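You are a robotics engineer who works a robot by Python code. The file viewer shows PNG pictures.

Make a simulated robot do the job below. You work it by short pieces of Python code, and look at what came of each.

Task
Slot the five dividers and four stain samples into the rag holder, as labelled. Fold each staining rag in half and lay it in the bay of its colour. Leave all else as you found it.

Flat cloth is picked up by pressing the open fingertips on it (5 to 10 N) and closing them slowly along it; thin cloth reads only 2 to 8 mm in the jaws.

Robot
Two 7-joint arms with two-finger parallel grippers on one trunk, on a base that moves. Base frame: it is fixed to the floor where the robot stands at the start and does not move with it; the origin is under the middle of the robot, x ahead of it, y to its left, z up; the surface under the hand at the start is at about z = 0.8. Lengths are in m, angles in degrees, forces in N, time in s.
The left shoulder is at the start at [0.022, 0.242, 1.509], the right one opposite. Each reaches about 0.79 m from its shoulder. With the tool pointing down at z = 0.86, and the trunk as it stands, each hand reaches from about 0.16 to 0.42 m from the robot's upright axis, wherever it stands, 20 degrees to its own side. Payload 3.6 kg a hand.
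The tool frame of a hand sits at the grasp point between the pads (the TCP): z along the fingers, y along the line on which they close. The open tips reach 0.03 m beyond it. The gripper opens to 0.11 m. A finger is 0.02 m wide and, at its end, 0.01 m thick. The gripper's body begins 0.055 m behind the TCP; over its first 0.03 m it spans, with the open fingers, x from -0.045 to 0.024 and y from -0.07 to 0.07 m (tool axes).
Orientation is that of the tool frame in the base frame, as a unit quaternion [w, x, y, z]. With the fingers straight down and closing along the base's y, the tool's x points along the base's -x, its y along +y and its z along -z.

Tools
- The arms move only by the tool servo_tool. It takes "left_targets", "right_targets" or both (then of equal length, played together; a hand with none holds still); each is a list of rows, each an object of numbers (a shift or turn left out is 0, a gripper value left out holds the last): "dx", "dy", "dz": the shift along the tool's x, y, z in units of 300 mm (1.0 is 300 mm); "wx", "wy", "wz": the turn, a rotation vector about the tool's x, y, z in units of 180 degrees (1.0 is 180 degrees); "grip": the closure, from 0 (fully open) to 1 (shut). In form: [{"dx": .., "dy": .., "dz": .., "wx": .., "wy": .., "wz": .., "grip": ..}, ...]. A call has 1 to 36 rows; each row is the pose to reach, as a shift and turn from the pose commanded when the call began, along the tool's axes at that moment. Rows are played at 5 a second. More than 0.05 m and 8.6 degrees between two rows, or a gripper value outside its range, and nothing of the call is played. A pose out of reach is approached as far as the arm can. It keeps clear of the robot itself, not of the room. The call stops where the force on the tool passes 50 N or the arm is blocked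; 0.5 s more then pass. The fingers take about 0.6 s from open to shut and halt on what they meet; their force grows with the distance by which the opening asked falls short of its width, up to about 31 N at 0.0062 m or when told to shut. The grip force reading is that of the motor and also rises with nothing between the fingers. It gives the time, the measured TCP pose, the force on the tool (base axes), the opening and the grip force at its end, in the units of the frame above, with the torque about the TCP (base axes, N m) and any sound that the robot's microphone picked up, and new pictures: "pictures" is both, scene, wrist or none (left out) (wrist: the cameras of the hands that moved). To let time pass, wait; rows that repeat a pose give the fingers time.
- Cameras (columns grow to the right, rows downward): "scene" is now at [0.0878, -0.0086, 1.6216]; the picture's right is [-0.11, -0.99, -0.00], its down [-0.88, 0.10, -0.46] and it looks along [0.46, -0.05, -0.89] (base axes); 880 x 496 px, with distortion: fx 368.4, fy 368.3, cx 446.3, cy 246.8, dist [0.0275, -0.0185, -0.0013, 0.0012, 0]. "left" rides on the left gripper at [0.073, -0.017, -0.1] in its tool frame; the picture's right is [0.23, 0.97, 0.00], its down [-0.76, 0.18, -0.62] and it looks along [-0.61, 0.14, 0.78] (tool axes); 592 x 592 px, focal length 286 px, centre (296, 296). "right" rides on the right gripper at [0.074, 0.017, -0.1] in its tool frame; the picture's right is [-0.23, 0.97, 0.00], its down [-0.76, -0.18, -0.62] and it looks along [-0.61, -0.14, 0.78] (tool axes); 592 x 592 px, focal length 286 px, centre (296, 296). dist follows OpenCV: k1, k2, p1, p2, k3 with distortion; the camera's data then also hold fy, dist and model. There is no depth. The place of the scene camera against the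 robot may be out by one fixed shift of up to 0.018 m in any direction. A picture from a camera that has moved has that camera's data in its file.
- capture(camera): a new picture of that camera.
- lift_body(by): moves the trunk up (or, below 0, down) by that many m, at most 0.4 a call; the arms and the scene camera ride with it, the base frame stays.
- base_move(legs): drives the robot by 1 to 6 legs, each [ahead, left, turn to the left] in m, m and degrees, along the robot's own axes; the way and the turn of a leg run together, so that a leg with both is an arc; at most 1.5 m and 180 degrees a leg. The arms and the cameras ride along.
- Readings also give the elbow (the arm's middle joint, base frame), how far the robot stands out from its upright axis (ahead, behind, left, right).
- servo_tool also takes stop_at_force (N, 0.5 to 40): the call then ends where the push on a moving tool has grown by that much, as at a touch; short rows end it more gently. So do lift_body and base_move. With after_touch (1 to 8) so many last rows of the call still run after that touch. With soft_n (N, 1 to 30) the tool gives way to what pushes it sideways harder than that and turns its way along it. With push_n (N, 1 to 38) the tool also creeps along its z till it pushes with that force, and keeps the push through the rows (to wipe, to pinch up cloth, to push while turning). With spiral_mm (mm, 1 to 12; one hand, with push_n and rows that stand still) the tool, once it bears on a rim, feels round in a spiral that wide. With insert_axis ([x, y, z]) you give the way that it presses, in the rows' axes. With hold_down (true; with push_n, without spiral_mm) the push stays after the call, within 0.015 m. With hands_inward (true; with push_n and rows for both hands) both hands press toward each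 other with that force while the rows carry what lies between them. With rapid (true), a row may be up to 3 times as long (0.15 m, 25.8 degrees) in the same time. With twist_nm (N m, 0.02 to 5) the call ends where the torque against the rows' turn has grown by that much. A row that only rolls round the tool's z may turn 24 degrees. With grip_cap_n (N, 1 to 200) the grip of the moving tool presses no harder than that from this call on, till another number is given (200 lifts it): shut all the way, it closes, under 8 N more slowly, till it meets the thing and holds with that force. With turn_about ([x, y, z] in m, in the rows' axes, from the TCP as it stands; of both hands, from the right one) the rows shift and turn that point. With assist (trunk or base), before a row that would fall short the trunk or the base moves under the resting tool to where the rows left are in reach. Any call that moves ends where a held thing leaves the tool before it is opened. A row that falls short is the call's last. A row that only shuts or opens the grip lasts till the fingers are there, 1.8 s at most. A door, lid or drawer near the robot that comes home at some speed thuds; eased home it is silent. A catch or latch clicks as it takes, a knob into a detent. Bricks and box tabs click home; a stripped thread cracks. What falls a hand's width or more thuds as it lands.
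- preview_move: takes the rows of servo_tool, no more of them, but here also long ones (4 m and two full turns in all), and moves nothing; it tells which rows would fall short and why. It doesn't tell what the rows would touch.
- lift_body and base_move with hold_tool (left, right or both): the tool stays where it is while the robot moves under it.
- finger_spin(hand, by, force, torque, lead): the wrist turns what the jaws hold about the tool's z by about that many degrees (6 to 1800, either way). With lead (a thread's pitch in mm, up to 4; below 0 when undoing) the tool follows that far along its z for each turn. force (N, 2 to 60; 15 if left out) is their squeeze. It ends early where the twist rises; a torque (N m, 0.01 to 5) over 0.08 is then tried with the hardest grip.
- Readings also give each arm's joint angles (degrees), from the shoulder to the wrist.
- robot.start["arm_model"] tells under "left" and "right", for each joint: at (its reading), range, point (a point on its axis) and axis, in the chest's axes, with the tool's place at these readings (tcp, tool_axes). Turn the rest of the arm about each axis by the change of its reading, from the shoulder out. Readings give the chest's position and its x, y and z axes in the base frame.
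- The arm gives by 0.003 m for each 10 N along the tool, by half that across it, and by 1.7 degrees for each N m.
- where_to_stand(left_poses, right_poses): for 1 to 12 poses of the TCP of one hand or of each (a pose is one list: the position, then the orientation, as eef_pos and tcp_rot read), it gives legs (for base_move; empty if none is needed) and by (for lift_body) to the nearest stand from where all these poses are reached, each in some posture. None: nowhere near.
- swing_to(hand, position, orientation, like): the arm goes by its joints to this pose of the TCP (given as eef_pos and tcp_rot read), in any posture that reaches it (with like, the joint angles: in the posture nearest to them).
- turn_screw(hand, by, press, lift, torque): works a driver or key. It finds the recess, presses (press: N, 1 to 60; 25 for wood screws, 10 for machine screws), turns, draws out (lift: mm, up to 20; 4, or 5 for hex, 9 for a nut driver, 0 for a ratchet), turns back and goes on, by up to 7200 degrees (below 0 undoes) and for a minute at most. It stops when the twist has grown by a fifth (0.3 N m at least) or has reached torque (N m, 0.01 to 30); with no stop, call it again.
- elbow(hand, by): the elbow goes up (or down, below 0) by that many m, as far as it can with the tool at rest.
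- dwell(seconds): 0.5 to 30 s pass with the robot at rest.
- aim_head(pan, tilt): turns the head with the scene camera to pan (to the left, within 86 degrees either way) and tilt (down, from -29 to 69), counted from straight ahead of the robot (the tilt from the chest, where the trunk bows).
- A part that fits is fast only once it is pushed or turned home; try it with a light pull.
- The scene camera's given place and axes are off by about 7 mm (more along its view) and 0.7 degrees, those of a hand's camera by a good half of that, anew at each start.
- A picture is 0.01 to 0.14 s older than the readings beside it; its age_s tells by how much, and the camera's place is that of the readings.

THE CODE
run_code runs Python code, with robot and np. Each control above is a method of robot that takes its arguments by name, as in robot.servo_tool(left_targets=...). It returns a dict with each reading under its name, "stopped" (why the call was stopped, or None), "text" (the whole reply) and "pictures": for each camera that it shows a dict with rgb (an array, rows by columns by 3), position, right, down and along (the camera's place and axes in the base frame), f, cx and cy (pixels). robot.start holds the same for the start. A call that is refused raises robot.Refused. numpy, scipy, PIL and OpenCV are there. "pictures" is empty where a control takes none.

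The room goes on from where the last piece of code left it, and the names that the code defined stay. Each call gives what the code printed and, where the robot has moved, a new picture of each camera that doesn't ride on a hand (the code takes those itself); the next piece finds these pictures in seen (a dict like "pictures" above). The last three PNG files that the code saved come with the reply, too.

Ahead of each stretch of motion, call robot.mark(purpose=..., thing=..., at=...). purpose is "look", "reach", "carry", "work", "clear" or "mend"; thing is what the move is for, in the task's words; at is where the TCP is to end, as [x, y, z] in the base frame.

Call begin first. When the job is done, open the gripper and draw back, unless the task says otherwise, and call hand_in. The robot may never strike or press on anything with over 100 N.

Request:
begin()

```text
The code runs in /workdir/runs/start0.
clock: 0.0
left_eef_pos: [0.3395, 0.093, 1.0314]
left_tcp_rot: [0.002, -0.003, 1.0, 0.003]
left_ft_force: [0.0, 0.0, 0.0]
left_torque: [0.0, 0.0, 0.0]
left_width: 0.11
left_gripper_force: 0.1
left_joint angles: [5.7, -2.7, -25.0, 93.8, 42.8, -124.1, 68.6]
left_elbow: [0.0769, 0.2148, 1.2011]
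right_eef_pos: [0.3362, -0.5791, 1.0994]
right_tcp_rot: [-0.001, 0.001, 1.0, -0.002]
right_ft_force: [0.0, 0.0, 0.0]
right_torque: [0.0, 0.0, 0.0]
right_width: 0.11
right_gripper_force: 0.0
right_joint angles: [17.6, 72.6, -38.6, 75.7, 99.9, -78.8, 19.1]
right_elbow: [0.0759, -0.534, 1.4101]
trunk travel left (down, up): [-0.622, 0.141]
robot x, y, heading: [0.002, -0.0031, 0.0]
stands out: [0.39, 0.28, 0.3, 0.65]
chest position: [0.0022, -0.0004, 1.5083]
chest axes: [[1.0, 0.0, -0.0051], [0.0, 1.0, 0.0002], [0.0051, -0.0002, 1.0]]
head pan, tilt: [-6.3, 62.6]
at 0 s; pictures: scene
```

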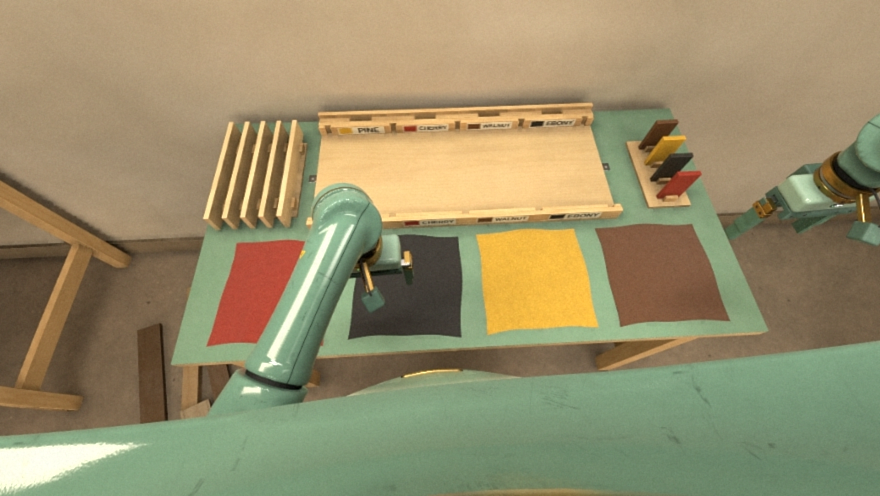

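```python
import numpy as np, cv2, json
from PIL import Image
s=robot.start
print(s.keys())
print(s['text'])
print(s['arm_model'])
for k,v in s['pictures']['scene'].items():
    if k!='rgb': print(k,v)
def save(p,name,box=None,k=1):
    im=p['rgb'] if isinstance(p,dict) else p
    im=np.asarray(im).astype(np.uint8)
    if box: im=im[box[1]:box[3],box[0]:box[2]]
    if k!=1: im=cv2.resize(im,None,fx=k,fy=k,interpolation=cv2.INTER_CUBIC)
    Image.fromarray(im).save(name)
P0=s['pictures']['scene']
save(P0,'a.png',(180,80,720,260),3)
r=robot.capture(camera='left'); L0=r['pictures']['left']; save(L0,'b.png',k=2)
r=robot.capture(camera='right'); R0=r['pictures']['right']; save(R0,'c.png',k=2)
print(r['text'])
print([m for m in dir(robot) if not m.startswith('_')])
```

```text
dict_keys(['stopped', 'text', 'clock', 'left_eef_pos', 'left_tcp_rot', 'left_ft_force', 'left_torque', 'left_width', 'left_gripper_force', 'left_joint angles', 'left_elbow', 'right_eef_pos', 'right_tcp_rot', 'right_ft_force', 'right_torque', 'right_width', 'right_gripper_force', 'right_joint angles', 'right_elbow', 'trunk travel left (down, up)', 'robot x, y, heading', 'stands out', 'chest position', 'chest axes', 'head pan, tilt', 'pictures', 'arm_model'])
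clock: 0.0
left_eef_pos: [0.3395, 0.093, 1.0314]
left_tcp_rot: [0.002, -0.003, 1.0, 0.003]
left_ft_force: [0.0, 0.0, 0.0]
left_torque: [0.0, 0.0, 0.0]
left_width: 0.11
left_gripper_force: 0.1
left_joint angles: [5.7, -2.7, -25.0, 93.8, 42.8, -124.1, 68.6]
left_elbow: [0.0769, 0.2148, 1.2011]
right_eef_pos: [0.3362, -0.5791, 1.0994]
right_tcp_rot: [-0.001, 0.001, 1.0, -0.002]
right_ft_force: [0.0, 0.0, 0.0]
right_torque: [0.0, 0.0, 0.0]
right_width: 0.11
right_gripper_force: 0.0
right_joint angles: [17.6, 72.6, -38.6, 75.7, 99.9, -78.8, 19.1]
right_elbow: [0.0759, -0.534, 1.4101]
trunk travel left (down, up): [-0.622, 0.141]
robot x, y, heading: [0.002, -0.0031, 0.0]
stands out: [0.39, 0.28, 0.3, 0.65]
chest position: [0.0022, -0.0004, 1.5083]
chest axes: [[1.0, 0.0, -0.0051], [0.0, 1.0, 0.0002], [0.0051, -0.0002, 1.0]]
head pan, tilt: [-6.3, 62.6]
{'left': {'at': [5.66, -2.65, -25.0, 93.83, 42.82, -124.06, 68.62], 'range': [[-66.0, 170.0], [-23.0, 147.0], [-147.0, 147.0], [2.0, 144.0], [-164.0, 164.0], [-164.0, 164.0], [-172.0, 172.0]], 'point': [[0.0196, 0.174, 0.0002], [0.0196, 0.2421, 0.0002], [0.0289, 0.2377, -0.0928], [0.0767, 0.2153, -0.3068], [0.1634, 0.1746, -0.3193], [0.338, 0.0927, -0.285], [0.3385, 0.0929, -0.34]], 'axis': [[0.0, -1.0, 0.0002], [0.9951, 0.0, 0.0988], [-0.0987, 0.0465, 0.994], [-0.4246, -0.9054, 0.0002], [-0.8914, 0.418, -0.1753], [-0.8089, -0.322, 0.4919], [-0.0084, -0.0047, 1.0]], 'slides': [False, False, False, False, False, False, False], 'tcp': [0.3396, 0.0936, -0.475], 'tool_axes': [[-1.0, -0.005, -0.0084], [-0.0051, 1.0, 0.0046], [0.0084, 0.0047, -1.0]]}, 'right': {'at': [17.55, 72.63, -38.63, 75.72, 99.93, -78.77, 19.09], 'range': [[-66.0, 170.0], [-23.0, 147.0], [-147.0, 147.0], [2.0, 144.0], [-164.0, 164.0], [-164.0, 164.0], [-172.0,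 172.0]], 'point': [[0.0196, -0.1733, 0.0003], [0.0196, -0.2414, 0.0003], [0.0281, -0.3307, -0.0263], [0.0747, -0.5337, -0.0981], [0.1552, -0.5671, -0.1399], [0.3351, -0.5778, -0.2167], [0.3353, -0.5781, -0.2717]], 'axis': [[0.0, -1.0, 0.0002], [-0.9534, -0.0001, -0.3018], [0.0901, -0.9545, -0.2844], [0.3701, -0.233, 0.8993], [0.9183, -0.0549, -0.3922], [0.284, -0.8208, -0.4957], [0.0042, -0.0041, -1.0]], 'slides': [False, False, False, False, False, False, False], 'tcp': [0.3358, -0.5786, -0.4067], 'tool_axes': [[-1.0, 0.0015, -0.0042], [0.0015, 1.0, -0.0041], [0.0042, -0.0041, -1.0]]}}
position [ 0.0878 -0.0086  1.6216]
right [-1.091e-01 -9.940e-01 -2.000e-04]
down [-0.883   0.097  -0.4592]
along [ 0.4565 -0.0499 -0.8883]
f 368.4
cx 446.3
cy 246.8
fy 368.3
dist [ 0.0275 -0.0185 -0.0013  0.0012  0.    ]
model radial
age_s 0.096
taken
['Refused', 'start']
at 0 s; pictures: a.png, b.png, c.png
```

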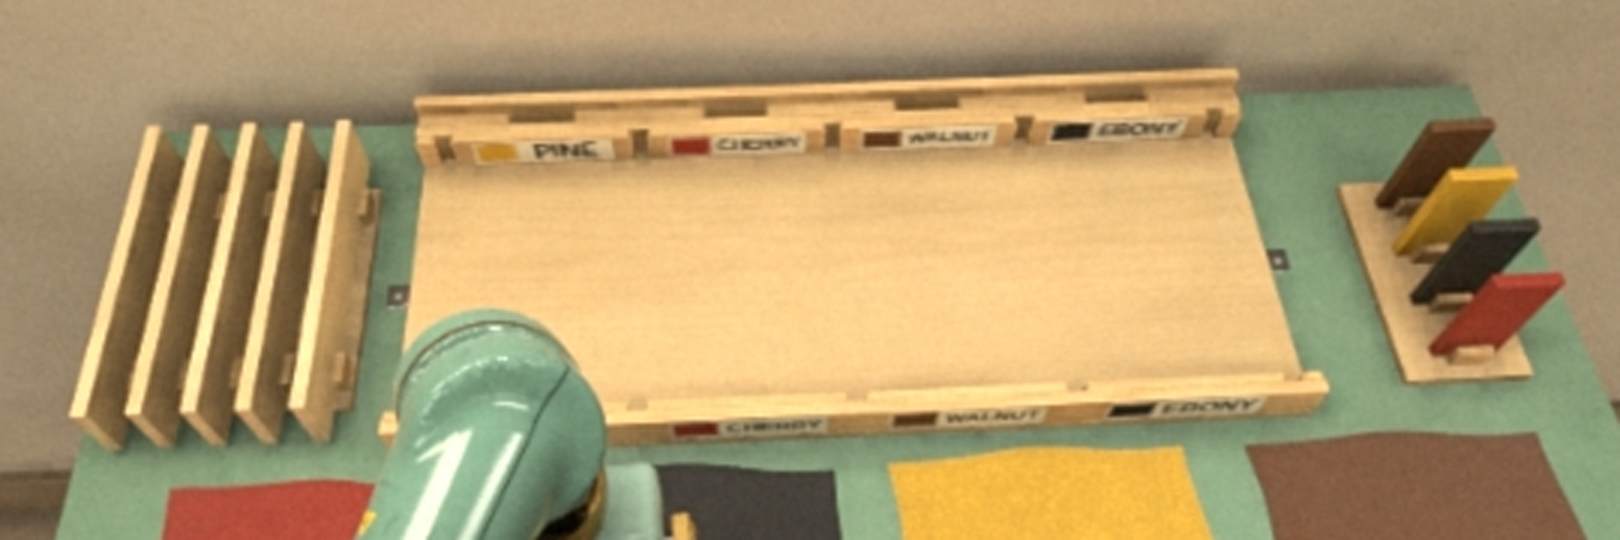

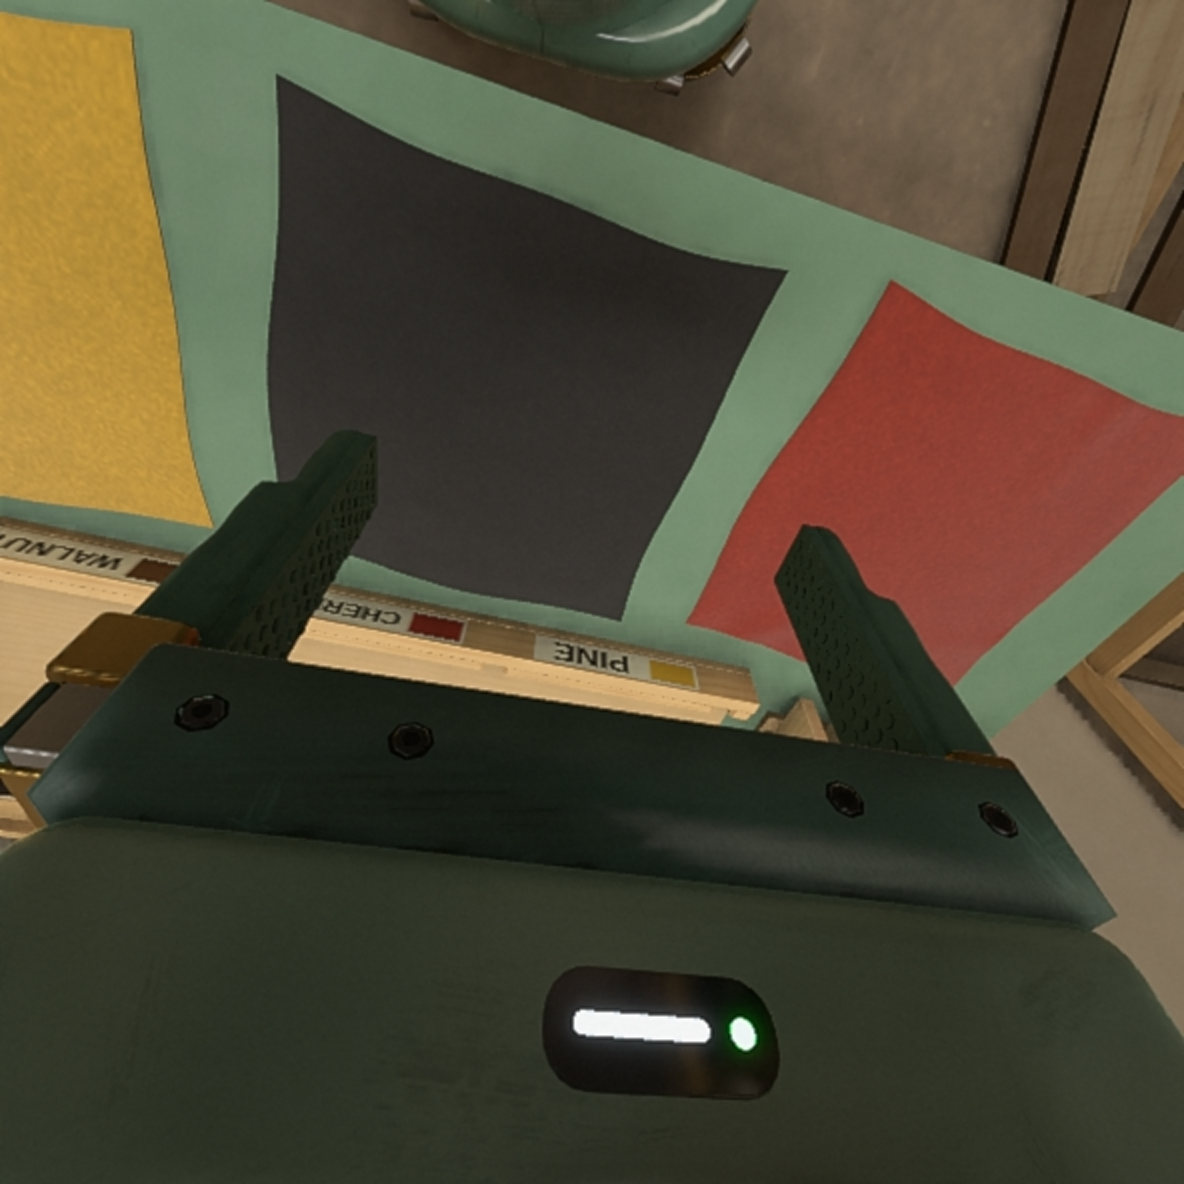

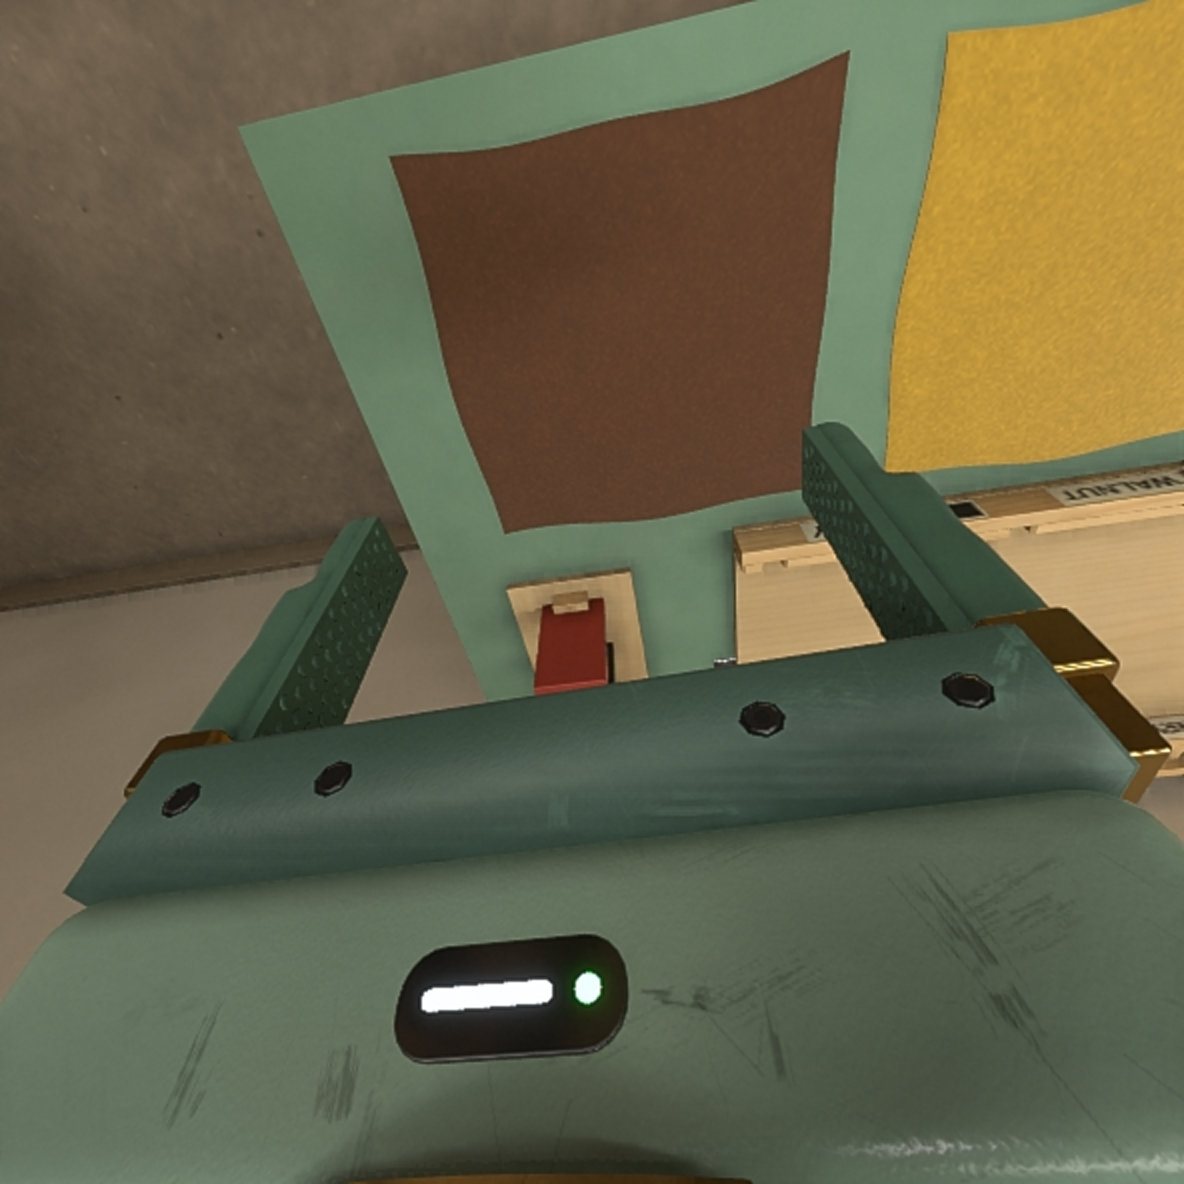

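```python
from scipy.spatial.transform import Rotation as Rot
def cam(p): return np.array(p['position'],float), np.array([p['right'],p['down'],p['along']],float)
def KD(p):
    K=np.array([[p['f'],0,p['cx']],[0,p.get('fy',p['f']),p['cy']],[0,0,1.]])
    d=np.array(p['dist'],float) if p.get('dist') is not None else np.zeros(5)
    return K,d
def ray(p,u,v):
    K,d=KD(p); c,M=cam(p)
    n=cv2.undistortPoints(np.array([[[u,v]]],float),K,d)[0,0]
    w=M.T@np.array([n[0],n[1],1.]); return c,w/np.linalg.norm(w)
def onz(p,u,v,z):
    c,w=ray(p,u,v); return c+w*(z-c[2])/w[2]
def proj(p,X):
    K,d=KD(p); c,M=cam(p); X=np.atleast_2d(np.array(X,float))
    q=(X-c)@M.T
    o,_=cv2.projectPoints(q,np.zeros(3),np.zeros(3),K,d); return o[:,0,:].squeeze()
def tri(*obs):
    A=np.zeros((3,3));b=np.zeros(3);rs=[]
    for p,u,v in obs:
        c,w=ray(p,u,v);N=np.eye(3)-np.outer(w,w);A+=N;b+=N@c;rs.append((c,N))
    X=np.linalg.solve(A,b); return X,[round(float(np.linalg.norm(N@(X-c))),4) for c,N in rs]
def avg(name,n=8):
    ps=[robot.capture(camera=name)['pictures'][name] for i in range(n)]
    p=dict(ps[-1]); p['rgb']=np.mean([q['rgb'].astype(float) for q in ps],0).round().astype(np.uint8); return p
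np.set_printoptions(precision=4,suppress=True)
S0=avg('scene',12)
print({k:v for k,v in L0.items() if k!='rgb'})
print({k:v for k,v in R0.items() if k!='rgb'})
save(S0,'a.png',(190,90,460,250),6)
save(S0,'b.png',(460,90,730,250),6)
save(S0,'c.png',(160,200,780,380),2.5)
# corners
print('black nl',tri((S0,348,338),(L0,394,135)))
print('black nr',tri((S0,461.5,337),(L0,138.5,37)))
print('brown nr',tri((S0,730,320),(R0,195,78)))
print('brown nl',tri((S0,620,326),(R0,425,25)))
print('brown fr',tri((S0,692,224),(R0,252,266)))
print('table nr',tri((S0,768,331),(R0,120,64)))
print('yellow fl',tri((S0,476,234),(L0,106,263)))
print('yellow fr',tri((S0,575,229),(R0,443,235)))
```

```text
{'position': array([0.2657, 0.0742, 1.1312]), 'right': array([-0.2322,  0.9727,  0.0045]), 'down': array([0.7581, 0.1781, 0.6273]), 'along': array([ 0.6094,  0.1491, -0.7787]), 'f': 285.6, 'cx': 296.0, 'cy': 296.0, 'age_s': 0.066}
{'position': array([ 0.263 , -0.5605,  1.1986]), 'right': array([ 0.2284,  0.9736, -0.0033]), 'down': array([ 0.7615, -0.1765,  0.6236]), 'along': array([ 0.6065, -0.1449, -0.7817]), 'f': 285.6, 'cx': 296.0, 'cy': 296.0, 'age_s': 0.065}
black nl (array([0.2931, 0.1737, 0.8455]), [0.0031, 0.0031])
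black nr (array([ 0.28  , -0.0626,  0.7979]), [0.0023, 0.0023])
brown nr (array([ 0.2501, -0.6699,  0.8025]), [0.0051, 0.0051])
brown nl (array([ 0.2641, -0.4236,  0.7958]), [0.005, 0.005])
brown fr (array([ 0.5077, -0.6964,  0.7864]), [0.0048, 0.0048])
table nr (array([ 0.2189, -0.7441,  0.8002]), [0.004, 0.004])
yellow fl (array([ 0.5463, -0.1382,  0.7805]), [0.0026, 0.0026])
yellow fr (array([ 0.5177, -0.387 ,  0.7974]), [0.0076, 0.0076])
at 0 s; pictures: a.png, b.png, c.png
```

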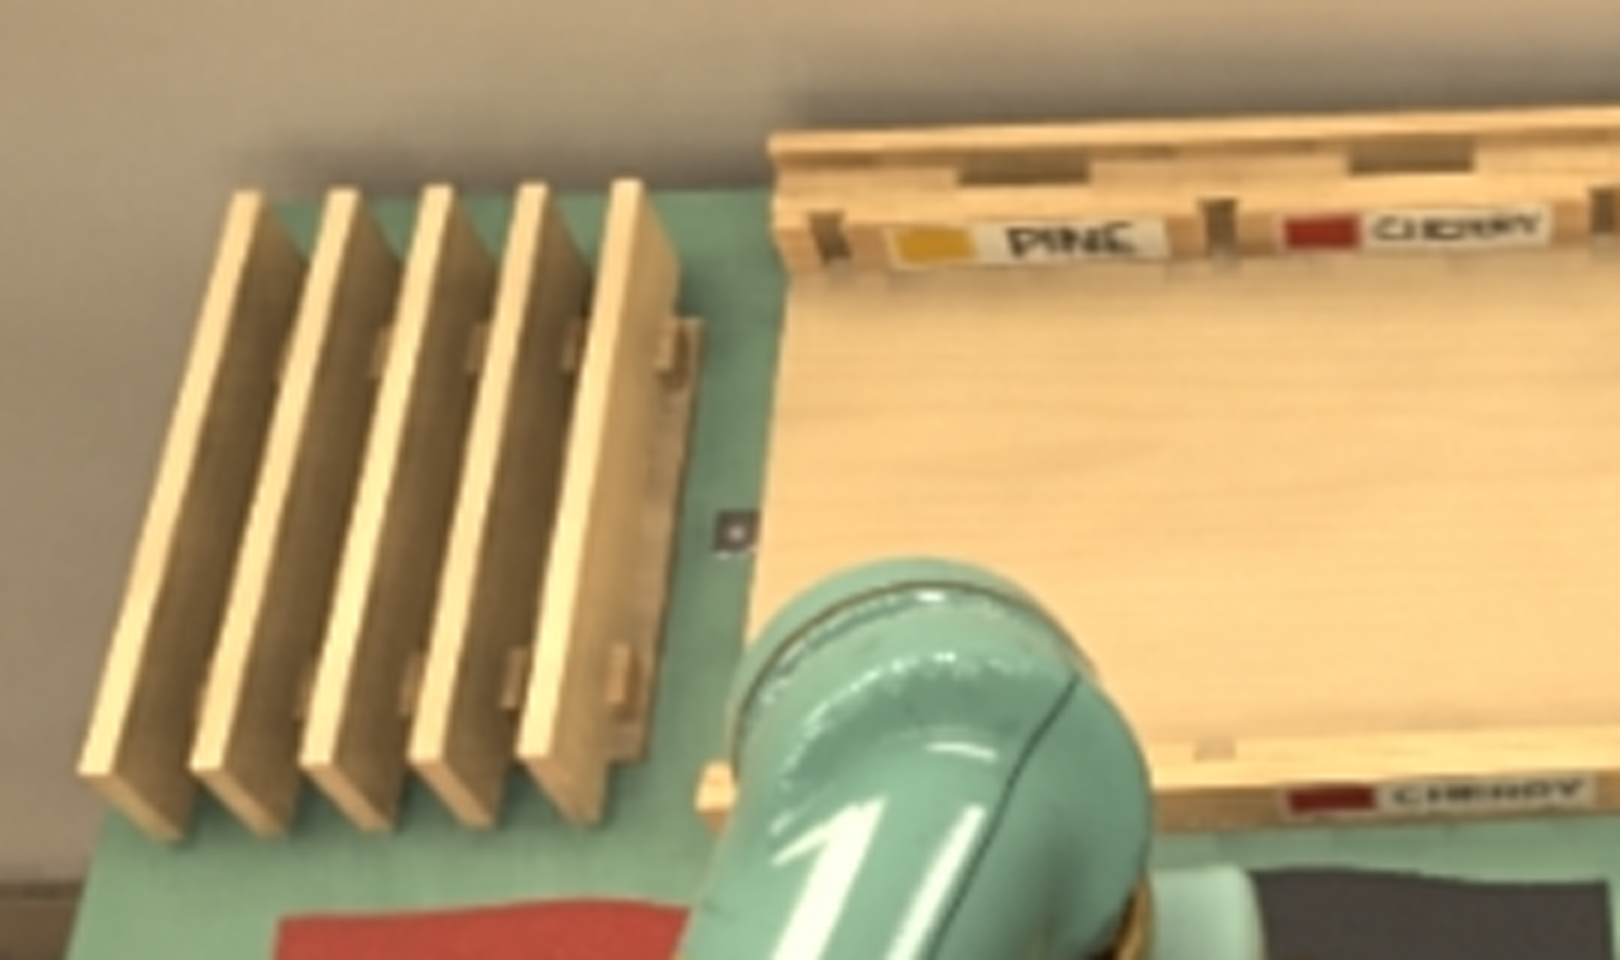

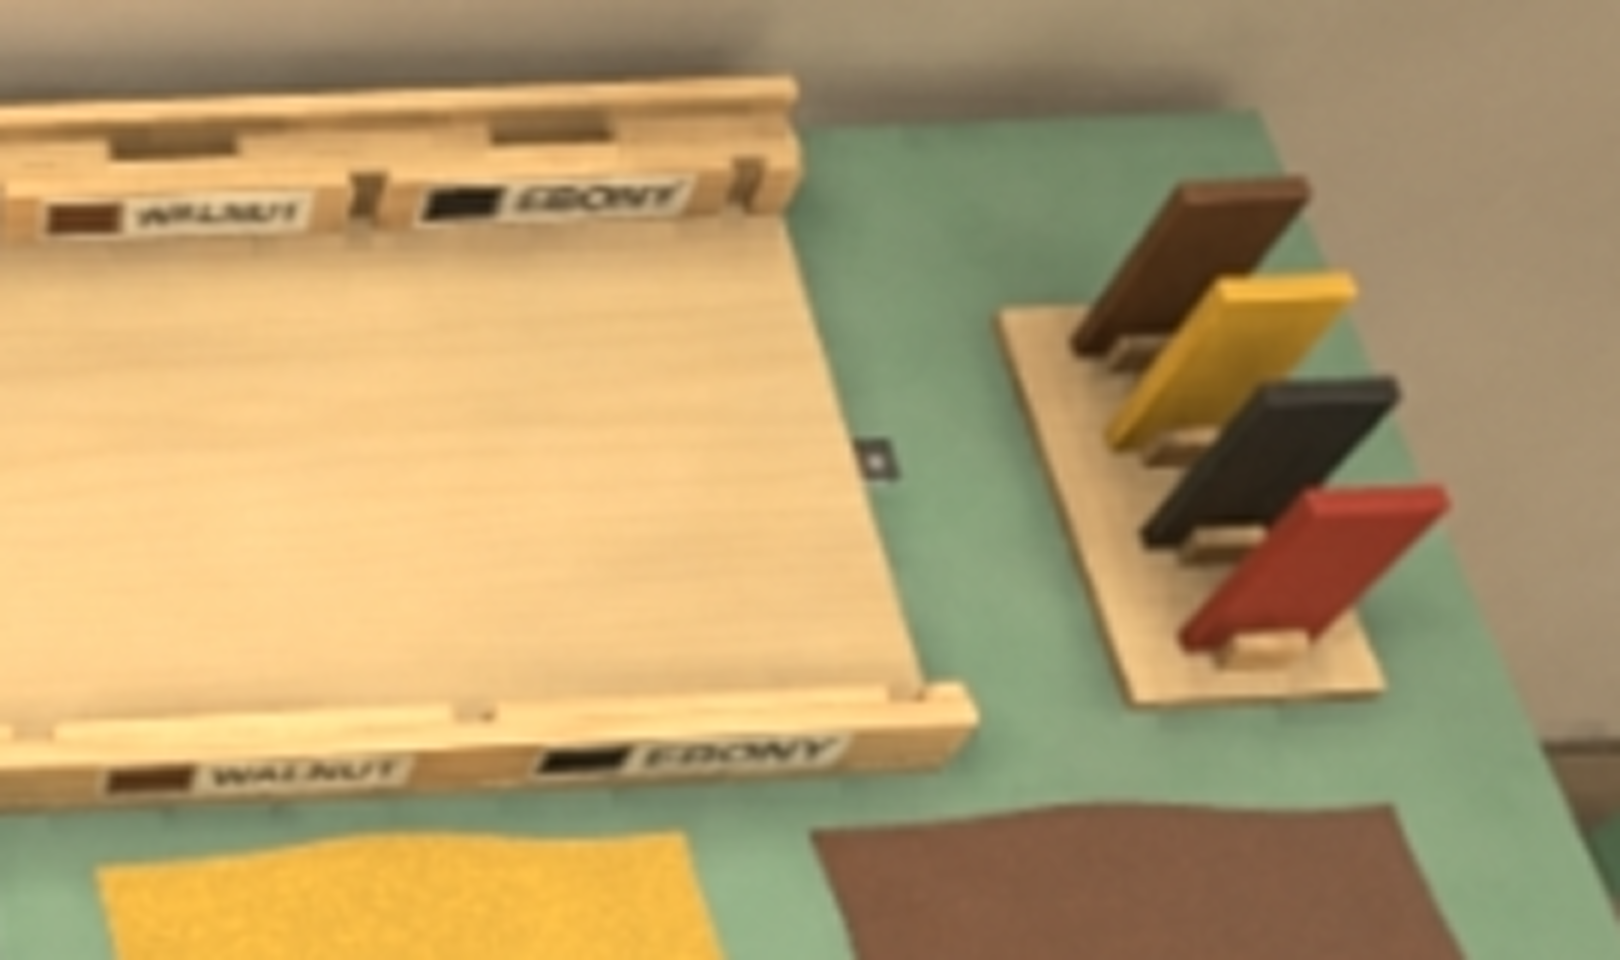

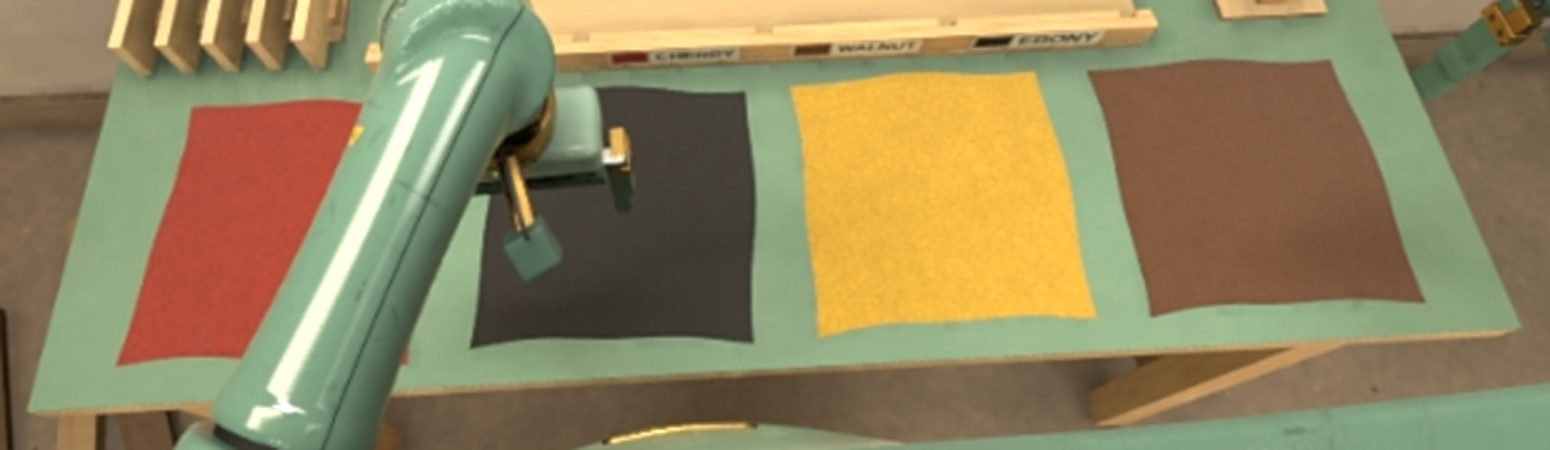

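```python
A=lambda x,y:(190+(x+.5)/6-.5,90+(y+.5)/6-.5)
B=lambda x,y:(460+(x+.5)/6-.5,90+(y+.5)/6-.5)
C=lambda x,y:(160+(x+.5)/2.5-.5,200+(y+.5)/2.5-.5)
def pz(n,uv,*zs): print(n,[onz(S0,*uv,z).round(4).tolist() for z in zs])
pz('table nl',C(28,410),.8);pz('table nr',C(1520,325),.8);pz('table fr',B(1253,112),.8);pz('table f mid',A(770,192),.8)
pz('bracket L',A(736,532),.803);pz('bracket R',B(876,461),.803)
for n,pts in dict(red=[(118,365),(191,107)],black=[(471,348),(754,342),(745,92)],yellow=[(820,337),(1096,317),(1035,72),(790,87)],brown=[(1151,316),(1426,301),(1332,60),(1087,71)]).items():
    for q in pts: pz(n,C(*q),.801)
for q in [(93,772),(205,769),(315,765),(424,761),(534,757)]: pz('div top near',A(*q),.86,.88,.9)
for q in [(249,192),(345,189),(440,186),(534,184),(627,181)]: pz('div top far',A(*q),.86,.88,.9)
for q in [(172,839),(274,835),(378,829),(482,826),(586,823)]: pz('div bot near',A(*q),.80,.81)
for q in [A(826,218),A(1218,204),A(1607,192),B(367,178),B(748,163)]: pz('back slot top',q,.84,.85,.86)
for q in [A(838,268),A(1222,256),B(364,226),B(743,212)]: pz('back slot bot',q,.81,.815)
for q in [A(1216,748),B(32,731),B(473,713),B(905,694)]: pz('front slot top',q,.83,.84,.85)
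for q in [A(1024,172),A(1411,160),B(173,147),B(551,133)]: pz('pocket',q,.84,.85,.86)
pz('front rail bottom R',B(945,765),.8);pz('front rail top R',B(977,715),.83,.84,.85)
pz('floor back R',B(783,217),.81,.815);pz('floor back L',A(790,272),.81,.815)
for q in [(1243,188),(1288,286),(1331,390),(1378,500)]: pz('sample top',B(*q),.89,.90,.91,.92)
for q in [(1078,355),(1113,448),(1148,548),(1186,651)]: pz('sample bot left',B(*q),.805,.81)
for q in [(1181,197),(1224,297),(1265,402),(1314,516)]: pz('sample top left near',B(*q),.89,.90,.91,.92)
L0=avg('left',6);R0=avg('right',6)
save(L0,'a.png',(230,290,450,400),6);save(R0,'b.png',(230,230,450,360),6)
```

```text
table nl [[0.2934, 0.5632, 0.8]]
table nr [[0.2247, -0.7418, 0.8]]
table fr [[0.9111, -0.7843, 0.8]]
table f mid [[0.9761, 0.2852, 0.8]]
bracket L [[0.7601, 0.2897, 0.803]]
bracket R [[0.7112, -0.5247, 0.803]]
red [[0.3239, 0.4932, 0.801]]
red [[0.5788, 0.4685, 0.801]]
black [[0.3046, 0.1869, 0.801]]
black [[0.2824, -0.0633, 0.801]]
black [[0.5357, -0.0867, 0.801]]
yellow [[0.2805, -0.1224, 0.801]]
yellow [[0.2719, -0.371, 0.801]]
yellow [[0.5262, -0.3848, 0.801]]
yellow [[0.5364, -0.1331, 0.801]]
brown [[0.2676, -0.42, 0.801]]
brown [[0.2546, -0.6683, 0.801]]
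brown [[0.5063, -0.6887, 0.801]]
brown [[0.5215, -0.4377, 0.801]]
div top near [[0.619, 0.5177, 0.86], [0.605, 0.5039, 0.88], [0.5911, 0.49, 0.9]]
div top near [[0.6157, 0.4736, 0.86], [0.6018, 0.4609, 0.88], [0.588, 0.4482, 0.9]]
div top near [[0.613, 0.4302, 0.86], [0.5992, 0.4187, 0.88], [0.5854, 0.4072, 0.9]]
div top near [[0.6103, 0.3871, 0.86], [0.5965, 0.3768, 0.88], [0.5828, 0.3664, 0.9]]
div top near [[0.6075, 0.3435, 0.86], [0.5939, 0.3343, 0.88], [0.5802, 0.325, 0.9]]
div top far [[0.9361, 0.5043, 0.86], [0.9138, 0.4908, 0.88], [0.8915, 0.4773, 0.9]]
div top far [[0.9334, 0.4603, 0.86], [0.9112, 0.448, 0.88], [0.889, 0.4357, 0.9]]
div top far [[0.9309, 0.4167, 0.86], [0.9087, 0.4055, 0.88], [0.8866, 0.3943, 0.9]]
div top far [[0.9277, 0.3733, 0.86], [0.9056, 0.3633, 0.88], [0.8836, 0.3533, 0.9]]
div top far [[0.9252, 0.3304, 0.86], [0.9032, 0.3215, 0.88], [0.8812, 0.3126, 0.9]]
div bot near [[0.6229, 0.5197, 0.8], [0.6164, 0.5133, 0.81]]
div bot near [[0.6204, 0.4771, 0.8], [0.6139, 0.4712, 0.81]]
div bot near [[0.6187, 0.4337, 0.8], [0.6122, 0.4283, 0.81]]
div bot near [[0.6155, 0.3899, 0.8], [0.609, 0.3851, 0.81]]
div bot near [[0.6122, 0.346, 0.8], [0.6059, 0.3417, 0.81]]
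back slot top [[0.9132, 0.2436, 0.84], [0.9026, 0.2404, 0.85], [0.892, 0.2372, 0.86]]
back slot top [[0.9026, 0.0577, 0.84], [0.8921, 0.0568, 0.85], [0.8817, 0.056, 0.86]]
back slot top [[0.89, -0.1286, 0.84], [0.8797, -0.127, 0.85], [0.8694, -0.1255, 0.86]]
back slot top [[0.8784, -0.3114, 0.84], [0.8682, -0.3076, 0.85], [0.8581, -0.3037, 0.86]]
back slot top [[0.8667, -0.4951, 0.84], [0.8567, -0.4889, 0.85], [0.8468, -0.4827, 0.86]]
back slot bot [[0.911, 0.2464, 0.81], [0.906, 0.2448, 0.815]]
back slot bot [[0.8991, 0.0598, 0.81], [0.8941, 0.0593, 0.815]]
back slot bot [[0.8771, -0.3152, 0.81], [0.8723, -0.3133, 0.815]]
back slot bot [[0.8646, -0.5023, 0.81], [0.8598, -0.4992, 0.815]]
front slot top [[0.6018, 0.0729, 0.83], [0.5953, 0.0719, 0.84], [0.5888, 0.0709, 0.85]]
front slot top [[0.5902, -0.1112, 0.83], [0.5838, -0.1099, 0.84], [0.5775, -0.1086, 0.85]]
front slot top [[0.5784, -0.2984, 0.83], [0.5722, -0.2947, 0.84], [0.566, -0.2911, 0.85]]
front slot top [[0.5673, -0.482, 0.83], [0.5612, -0.476, 0.84], [0.5552, -0.47, 0.85]]
pocket [[0.9334, 0.1498, 0.84], [0.9226, 0.1478, 0.85], [0.9118, 0.1458, 0.86]]
pocket [[0.9213, -0.0367, 0.84], [0.9106, -0.0363, 0.85], [0.9, -0.0359, 0.86]]
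pocket [[0.9093, -0.222, 0.84], [0.8988, -0.2193, 0.85], [0.8883, -0.2166, 0.86]]
pocket [[0.8974, -0.406, 0.84], [0.887, -0.4009, 0.85], [0.8766, -0.3958, 0.86]]
front rail bottom R [[0.5478, -0.5056, 0.8]]
front rail top R [[0.5536, -0.5086, 0.83], [0.5477, -0.5023, 0.84], [0.5418, -0.496, 0.85]]
floor back R [[0.859, -0.5208, 0.81], [0.8543, -0.5177, 0.815]]
floor back L [[0.9108, 0.2695, 0.81], [0.9058, 0.2678, 0.815]]
sample top [[0.776, -0.6773, 0.89], [0.7666, -0.6681, 0.9], [0.7572, -0.659, 0.91], [0.7478, -0.6499, 0.92]]
sample top [[0.7179, -0.6748, 0.89], [0.7093, -0.6657, 0.9], [0.7007, -0.6566, 0.91], [0.6921, -0.6475, 0.92]]
sample top [[0.6598, -0.6703, 0.89], [0.652, -0.6612, 0.9], [0.6441, -0.6522, 0.91], [0.6363, -0.6431, 0.92]]
sample top [[0.6016, -0.6663, 0.89], [0.5945, -0.6573, 0.9], [0.5875, -0.6483, 0.91], [0.5805, -0.6393, 0.92]]
sample bot left [[0.7608, -0.6374, 0.805], [0.7567, -0.6335, 0.81]]
sample bot left [[0.7044, -0.6342, 0.805], [0.7006, -0.6303, 0.81]]
sample bot left [[0.6469, -0.6296, 0.805], [0.6435, -0.6258, 0.81]]
sample bot left [[0.5905, -0.626, 0.805], [0.5875, -0.6222, 0.81]]
sample top left near [[0.774, -0.6482, 0.89], [0.7646, -0.6394, 0.9], [0.7552, -0.6307, 0.91], [0.7458, -0.6219, 0.92]]
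sample top left near [[0.7151, -0.6452, 0.89], [0.7065, -0.6365, 0.9], [0.6979, -0.6278, 0.91], [0.6893, -0.6191, 0.92]]
sample top left near [[0.6567, -0.6405, 0.89], [0.6489, -0.6318, 0.9], [0.6411, -0.6232, 0.91], [0.6334, -0.6146, 0.92]]
sample top left near [[0.5967, -0.6374, 0.89], [0.5897, -0.6288, 0.9], [0.5827, -0.6202, 0.91], [0.5758, -0.6116, 0.92]]
at 0 s; pictures: a.png, b.png
```

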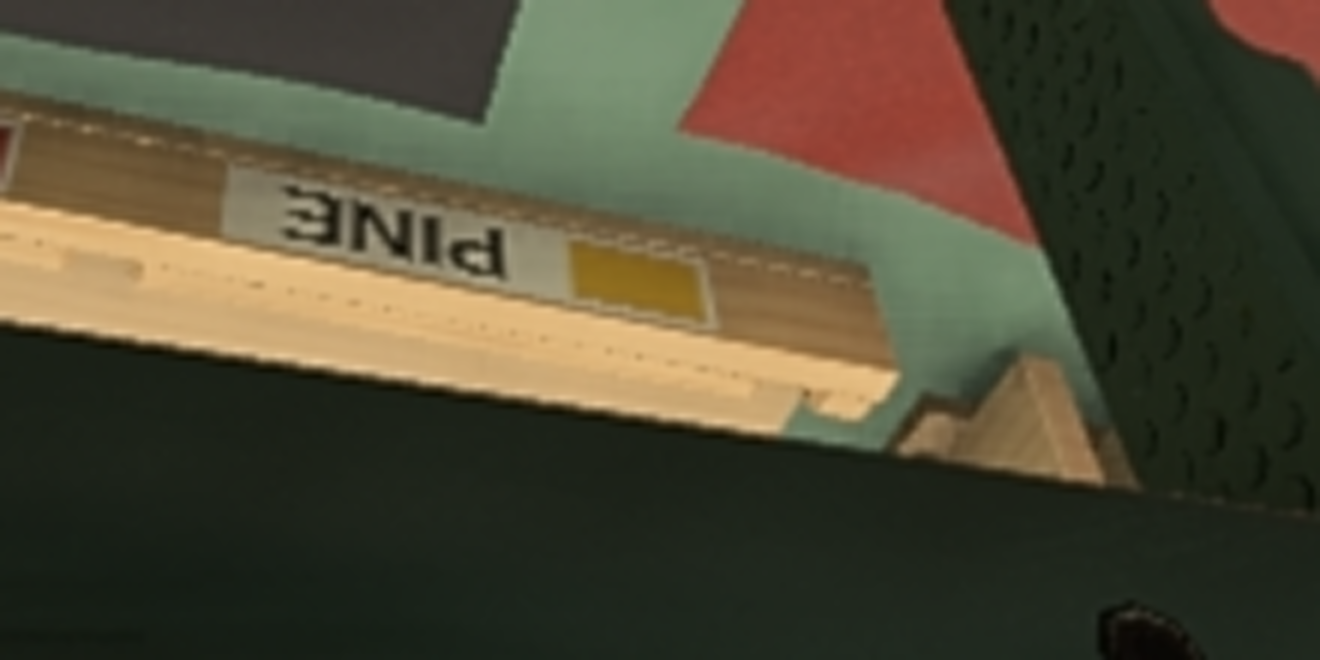

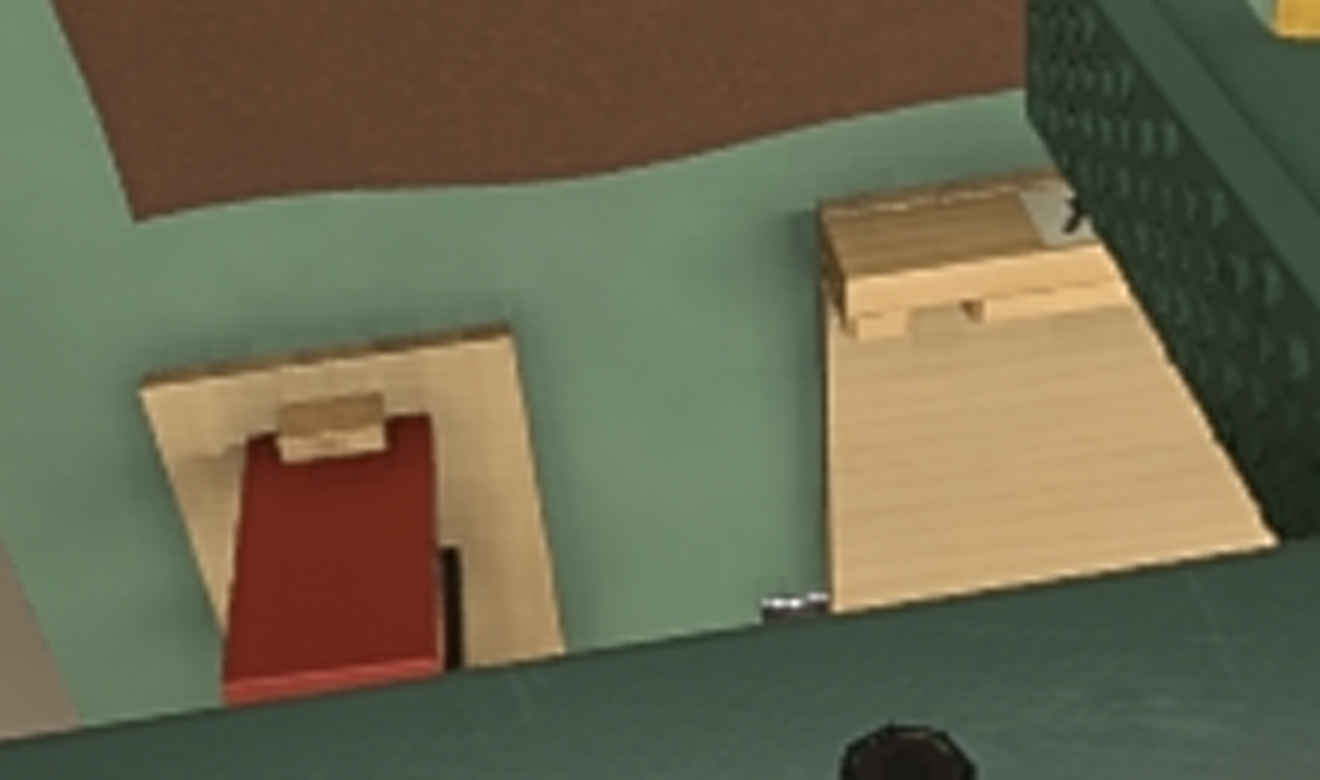

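```python
def Rtool(yaw=0,pitch=0,roll=0):
    # yaw about base z; pitch: fingers lean forward (+x); roll: fingers lean to +y
    R0_=np.array([[-1,0,0],[0,1,0],[0,0,-1.]])
    return Rot.from_euler('z',yaw,degrees=True).as_matrix()@Rot.from_euler('x',roll,degrees=True).as_matrix()@Rot.from_euler('y',-pitch,degrees=True).as_matrix()@R0_
def quat(R):
    q=Rot.from_matrix(R).as_quat(); return [float(q[3]),float(q[0]),float(q[1]),float(q[2])]
def mat(q): return Rot.from_quat([q[1],q[2],q[3],q[0]]).as_matrix()
def pose(p,R): return [float(x) for x in p]+quat(R)
print(Rtool(0,30))
for pitch in (0,20,35,50):
    for nm,pts in dict(rack=[(0.765,0.42,0.86),(0.765,0.42,0.96)],rack_s1s2=[(0.765,0.50,0.86),(0.765,0.5,0.96),(0.755,0.25,0.86),(0.743,0.064,0.86)],s5=[(0.709,-0.483,0.86)]).items():
        r=robot.where_to_stand(left_poses=[pose(p,Rtool(-3,pitch)) for p in pts]); print(pitch,nm,r['text'])
    r=robot.where_to_stand(right_poses=[pose(p,Rtool(-3,pitch)) for p in [(0.887,-0.4,0.9),(0.887,-0.4,0.97)]]); print(pitch,'pocket',r['text'])
```

```text
[[-0.866  0.     0.5  ]
 [ 0.     1.     0.   ]
 [-0.5    0.    -0.866]]
0 rack legs: [[0.15, 0.15, 0.0], [0.0, 0.0, -30.0]]
by: -0.3
0 rack_s1s2 legs: [[0.15, 0.15, 0.0], [0.0, 0.0, -30.0]]
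by: -0.3
0 s5 legs: [[0.15, -0.225, 0.0], [0.0, 0.0, -60.0]]
by: -0.3
0 pocket legs: [[0.15, -0.225, 0.0], [0.0, 0.0, 60.0]]
by: -0.3
20 rack legs: [[0.15, 0.075, 0.0], [0.0, 0.0, -15.0]]
by: -0.3
20 rack_s1s2 legs: [[0.15, 0.075, 0.0], [0.0, 0.0, -30.0]]
by: -0.3
20 s5 legs: [[0.075, -0.45, 0.0], [0.0, 0.0, -15.0]]
by: -0.4
20 pocket legs: [[0.15, -0.15, 0.0], [0.0, 0.0, 60.0]]
by: -0.3
35 rack legs: [[0.15, 0.15, 0.0]]
by: -0.3
35 rack_s1s2 legs: [[0.15, 0.075, 0.0], [0.0, 0.0, -15.0]]
by: -0.3
35 s5 legs: [[0.075, -0.3, 0.0], [0.0, 0.0, -30.0]]
by: -0.4
35 pocket legs: [[0.15, -0.15, 0.0], [0.0, 0.0, 30.0]]
by: -0.3
50 rack legs: [[0.075, 0.075, 0.0]]
by: -0.4
50 rack_s1s2 legs: [[0.075, 0.075, 0.0], [0.0, 0.0, -15.0]]
by: -0.4
50 s5 legs: [[0.15, -0.375, 0.0], [0.0, 0.0, -15.0]]
by: -0.3
50 pocket legs: [[0.15, -0.075, 0.0], [0.0, 0.0, 30.0]]
by: -0.3
at 0 s; pictures: scene
```

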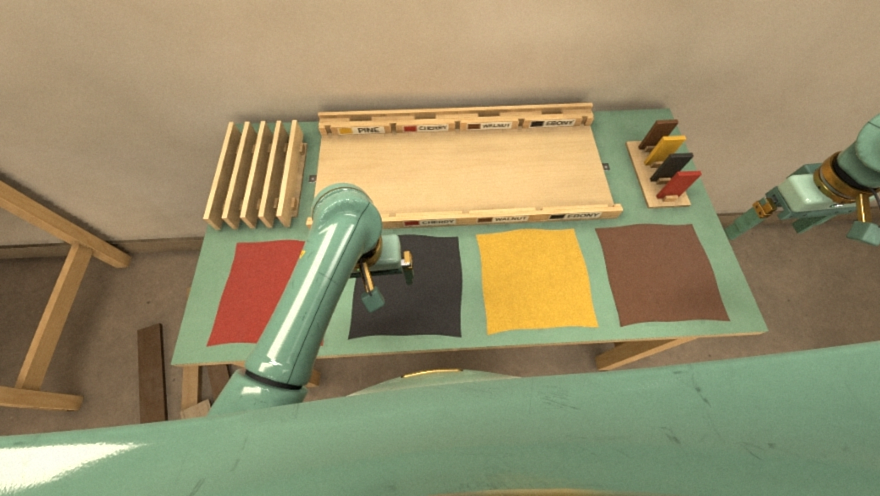

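```python
ST=dict(robot.start)
def cur(h): return np.array(ST[h+'_eef_pos'],float), mat(ST[h+'_tcp_rot'])
def row(p0,R0,p,R,grip=None):
    d=R0.T@(np.array(p)-p0)/0.3; w=Rot.from_matrix(R0.T@R).as_rotvec()/np.pi
    o=dict(dx=float(d[0]),dy=float(d[1]),dz=float(d[2]),wx=float(w[0]),wy=float(w[1]),wz=float(w[2]))
    if grip is not None:o['grip']=float(grip)
    return o
def prev(h,*prs):
    p0,R0=cur(h)
    r=robot.preview_move(**{h+'_targets':[row(p0,R0,p,R) for p,R in prs]}); return r
for x in (0.7,0.75,0.8,0.85,0.9,0.95,1.0,1.05):
    print(x,prev('left',((x,0.24,0.9),Rtool(0,45)))['text'])
for z in (0.8,0.9):
  for x in (0.25,0.2,0.16,0.12,0.08):
    print(z,x,prev('left',((0.3,0.02,z+0.05),Rtool(0,0)),((x,0.02,z),Rtool(0,-10)))['text'])
```

```text
0.7 left hand would fall short: row 1 (row 1: the arm is stretched; short by 0.152 m and 16.0 degrees; the last pose is in reach with the trunk moved by -0.25 m; with assist the robot looks for a place from which the rows are in reach)
0.75 left hand would fall short: row 1 (row 1: the arm is stretched; short by 0.202 m and 20.0 degrees; the last pose is in reach with the trunk moved by -0.35 m; with assist the robot looks for a place from which the rows are in reach)
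0.8 left hand would fall short: row 1 (row 1: the arm is stretched; short by 0.253 m and 22.0 degrees; the last pose is in reach with the trunk moved by -0.45 m; with assist the robot looks for a place from which the rows are in reach)
0.85 left hand would fall short: row 1 (row 1: the arm is stretched; short by 0.304 m and 24.0 degrees; the last pose is in reach with the trunk moved by -0.55 m; with assist the robot looks for a place from which the rows are in reach)
0.9 left hand would fall short: row 1 (row 1: the arm is stretched; short by 0.355 m and 27.0 degrees; the last pose is in reach with the trunk moved by -0.55 m; with assist the robot looks for a place from which the rows are in reach)
0.95 left hand would fall short: row 1 (row 1: the arm is stretched; short by 0.406 m and 29.0 degrees; no clear posture reaches the last pose from here; it does with the base 0.3 m ahead and 0.0 to the left and the trunk moved by -0.3; with assist the robot looks for a place from which the rows are in reach)
1.0 left hand would fall short: row 1 (row 1: the arm is stretched; short by 0.457 m and 30.0 degrees; no clear posture reaches the last pose from here; it does with the base 0.3 m ahead and 0.0 to the left and the trunk moved by -0.3; with assist the robot looks for a place from which the rows are in reach)
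1.05 left hand would fall short: row 1 (row 1: the arm is stretched; short by 0.509 m and 31.0 degrees; no clear posture reaches the last pose from here; it does with the base 0.45 m ahead and 0.0 to the left and the trunk moved by -0.15; with assist the robot looks for a place from which the rows are in reach)
0.8 0.25 left hand would fall short: row 2 (row 2: the arm would meet the robot's body; short by 0.047 m and 7.0 degrees; the last pose is in reach with the trunk moved by -0.1 m; with assist the robot looks for a place from which the rows are in reach)
0.8 0.2 left hand would fall short: row 2 (row 2: the arm would meet the robot's body; short by 0.05 m and 4.0 degrees; the last pose is in reach with the trunk moved by -0.05 m; with assist the robot looks for a place from which the rows are in reach)
0.8 0.16 left hand would fall short: row 2 (row 2: the arm would meet the robot's body; short by 0.037 m and 3.0 degrees; the last pose is in reach with the trunk moved by -0.05 m; with assist the robot looks for a place from which the rows are in reach)
0.8 0.12 left hand would fall short: row 2 (row 2: the arm would meet the robot's body; short by 0.074 m and 4.0 degrees; no clear posture reaches the last pose from here; it does with the base -0.071 m ahead and 0.071 to the left and the trunk moved by -0.15; with assist the robot looks for a place from which the rows are in reach)
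0.8 0.08 left hand would fall short: row 2 (row 2: the arm would meet the robot's body; short by 0.11 m and 5.0 degrees; no clear posture reaches the last pose from here; it does with the base -0.071 m ahead and 0.071 to the left and the trunk moved by -0.15; with assist the robot looks for a place from which the rows are in reach)
0.9 0.25 every row is in reach
0.9 0.2 every row is in reach
0.9 0.16 every row is in reach
0.9 0.12 left hand would fall short: row 2 (row 2: the arm would meet the robot's body; short by 0.019 m and 1.0 degrees; no clear posture reaches the last pose from here; it does with the base -0.071 m ahead and 0.071 to the left; it does with the tool turned by [-10.0, 11.0, 2.0] degrees about the base axes; with assist the robot looks for a place from which the rows are in reach)
0.9 0.08 left hand would fall short: row 2 (row 2: the arm would meet the robot's body; short by 0.063 m and 3.0 degrees; no clear posture reaches the last pose from here; it does with the base -0.071 m ahead and 0.071 to the left; with assist the robot looks for a place from which the rows are in reach)
at 0 s; pictures: scene
```

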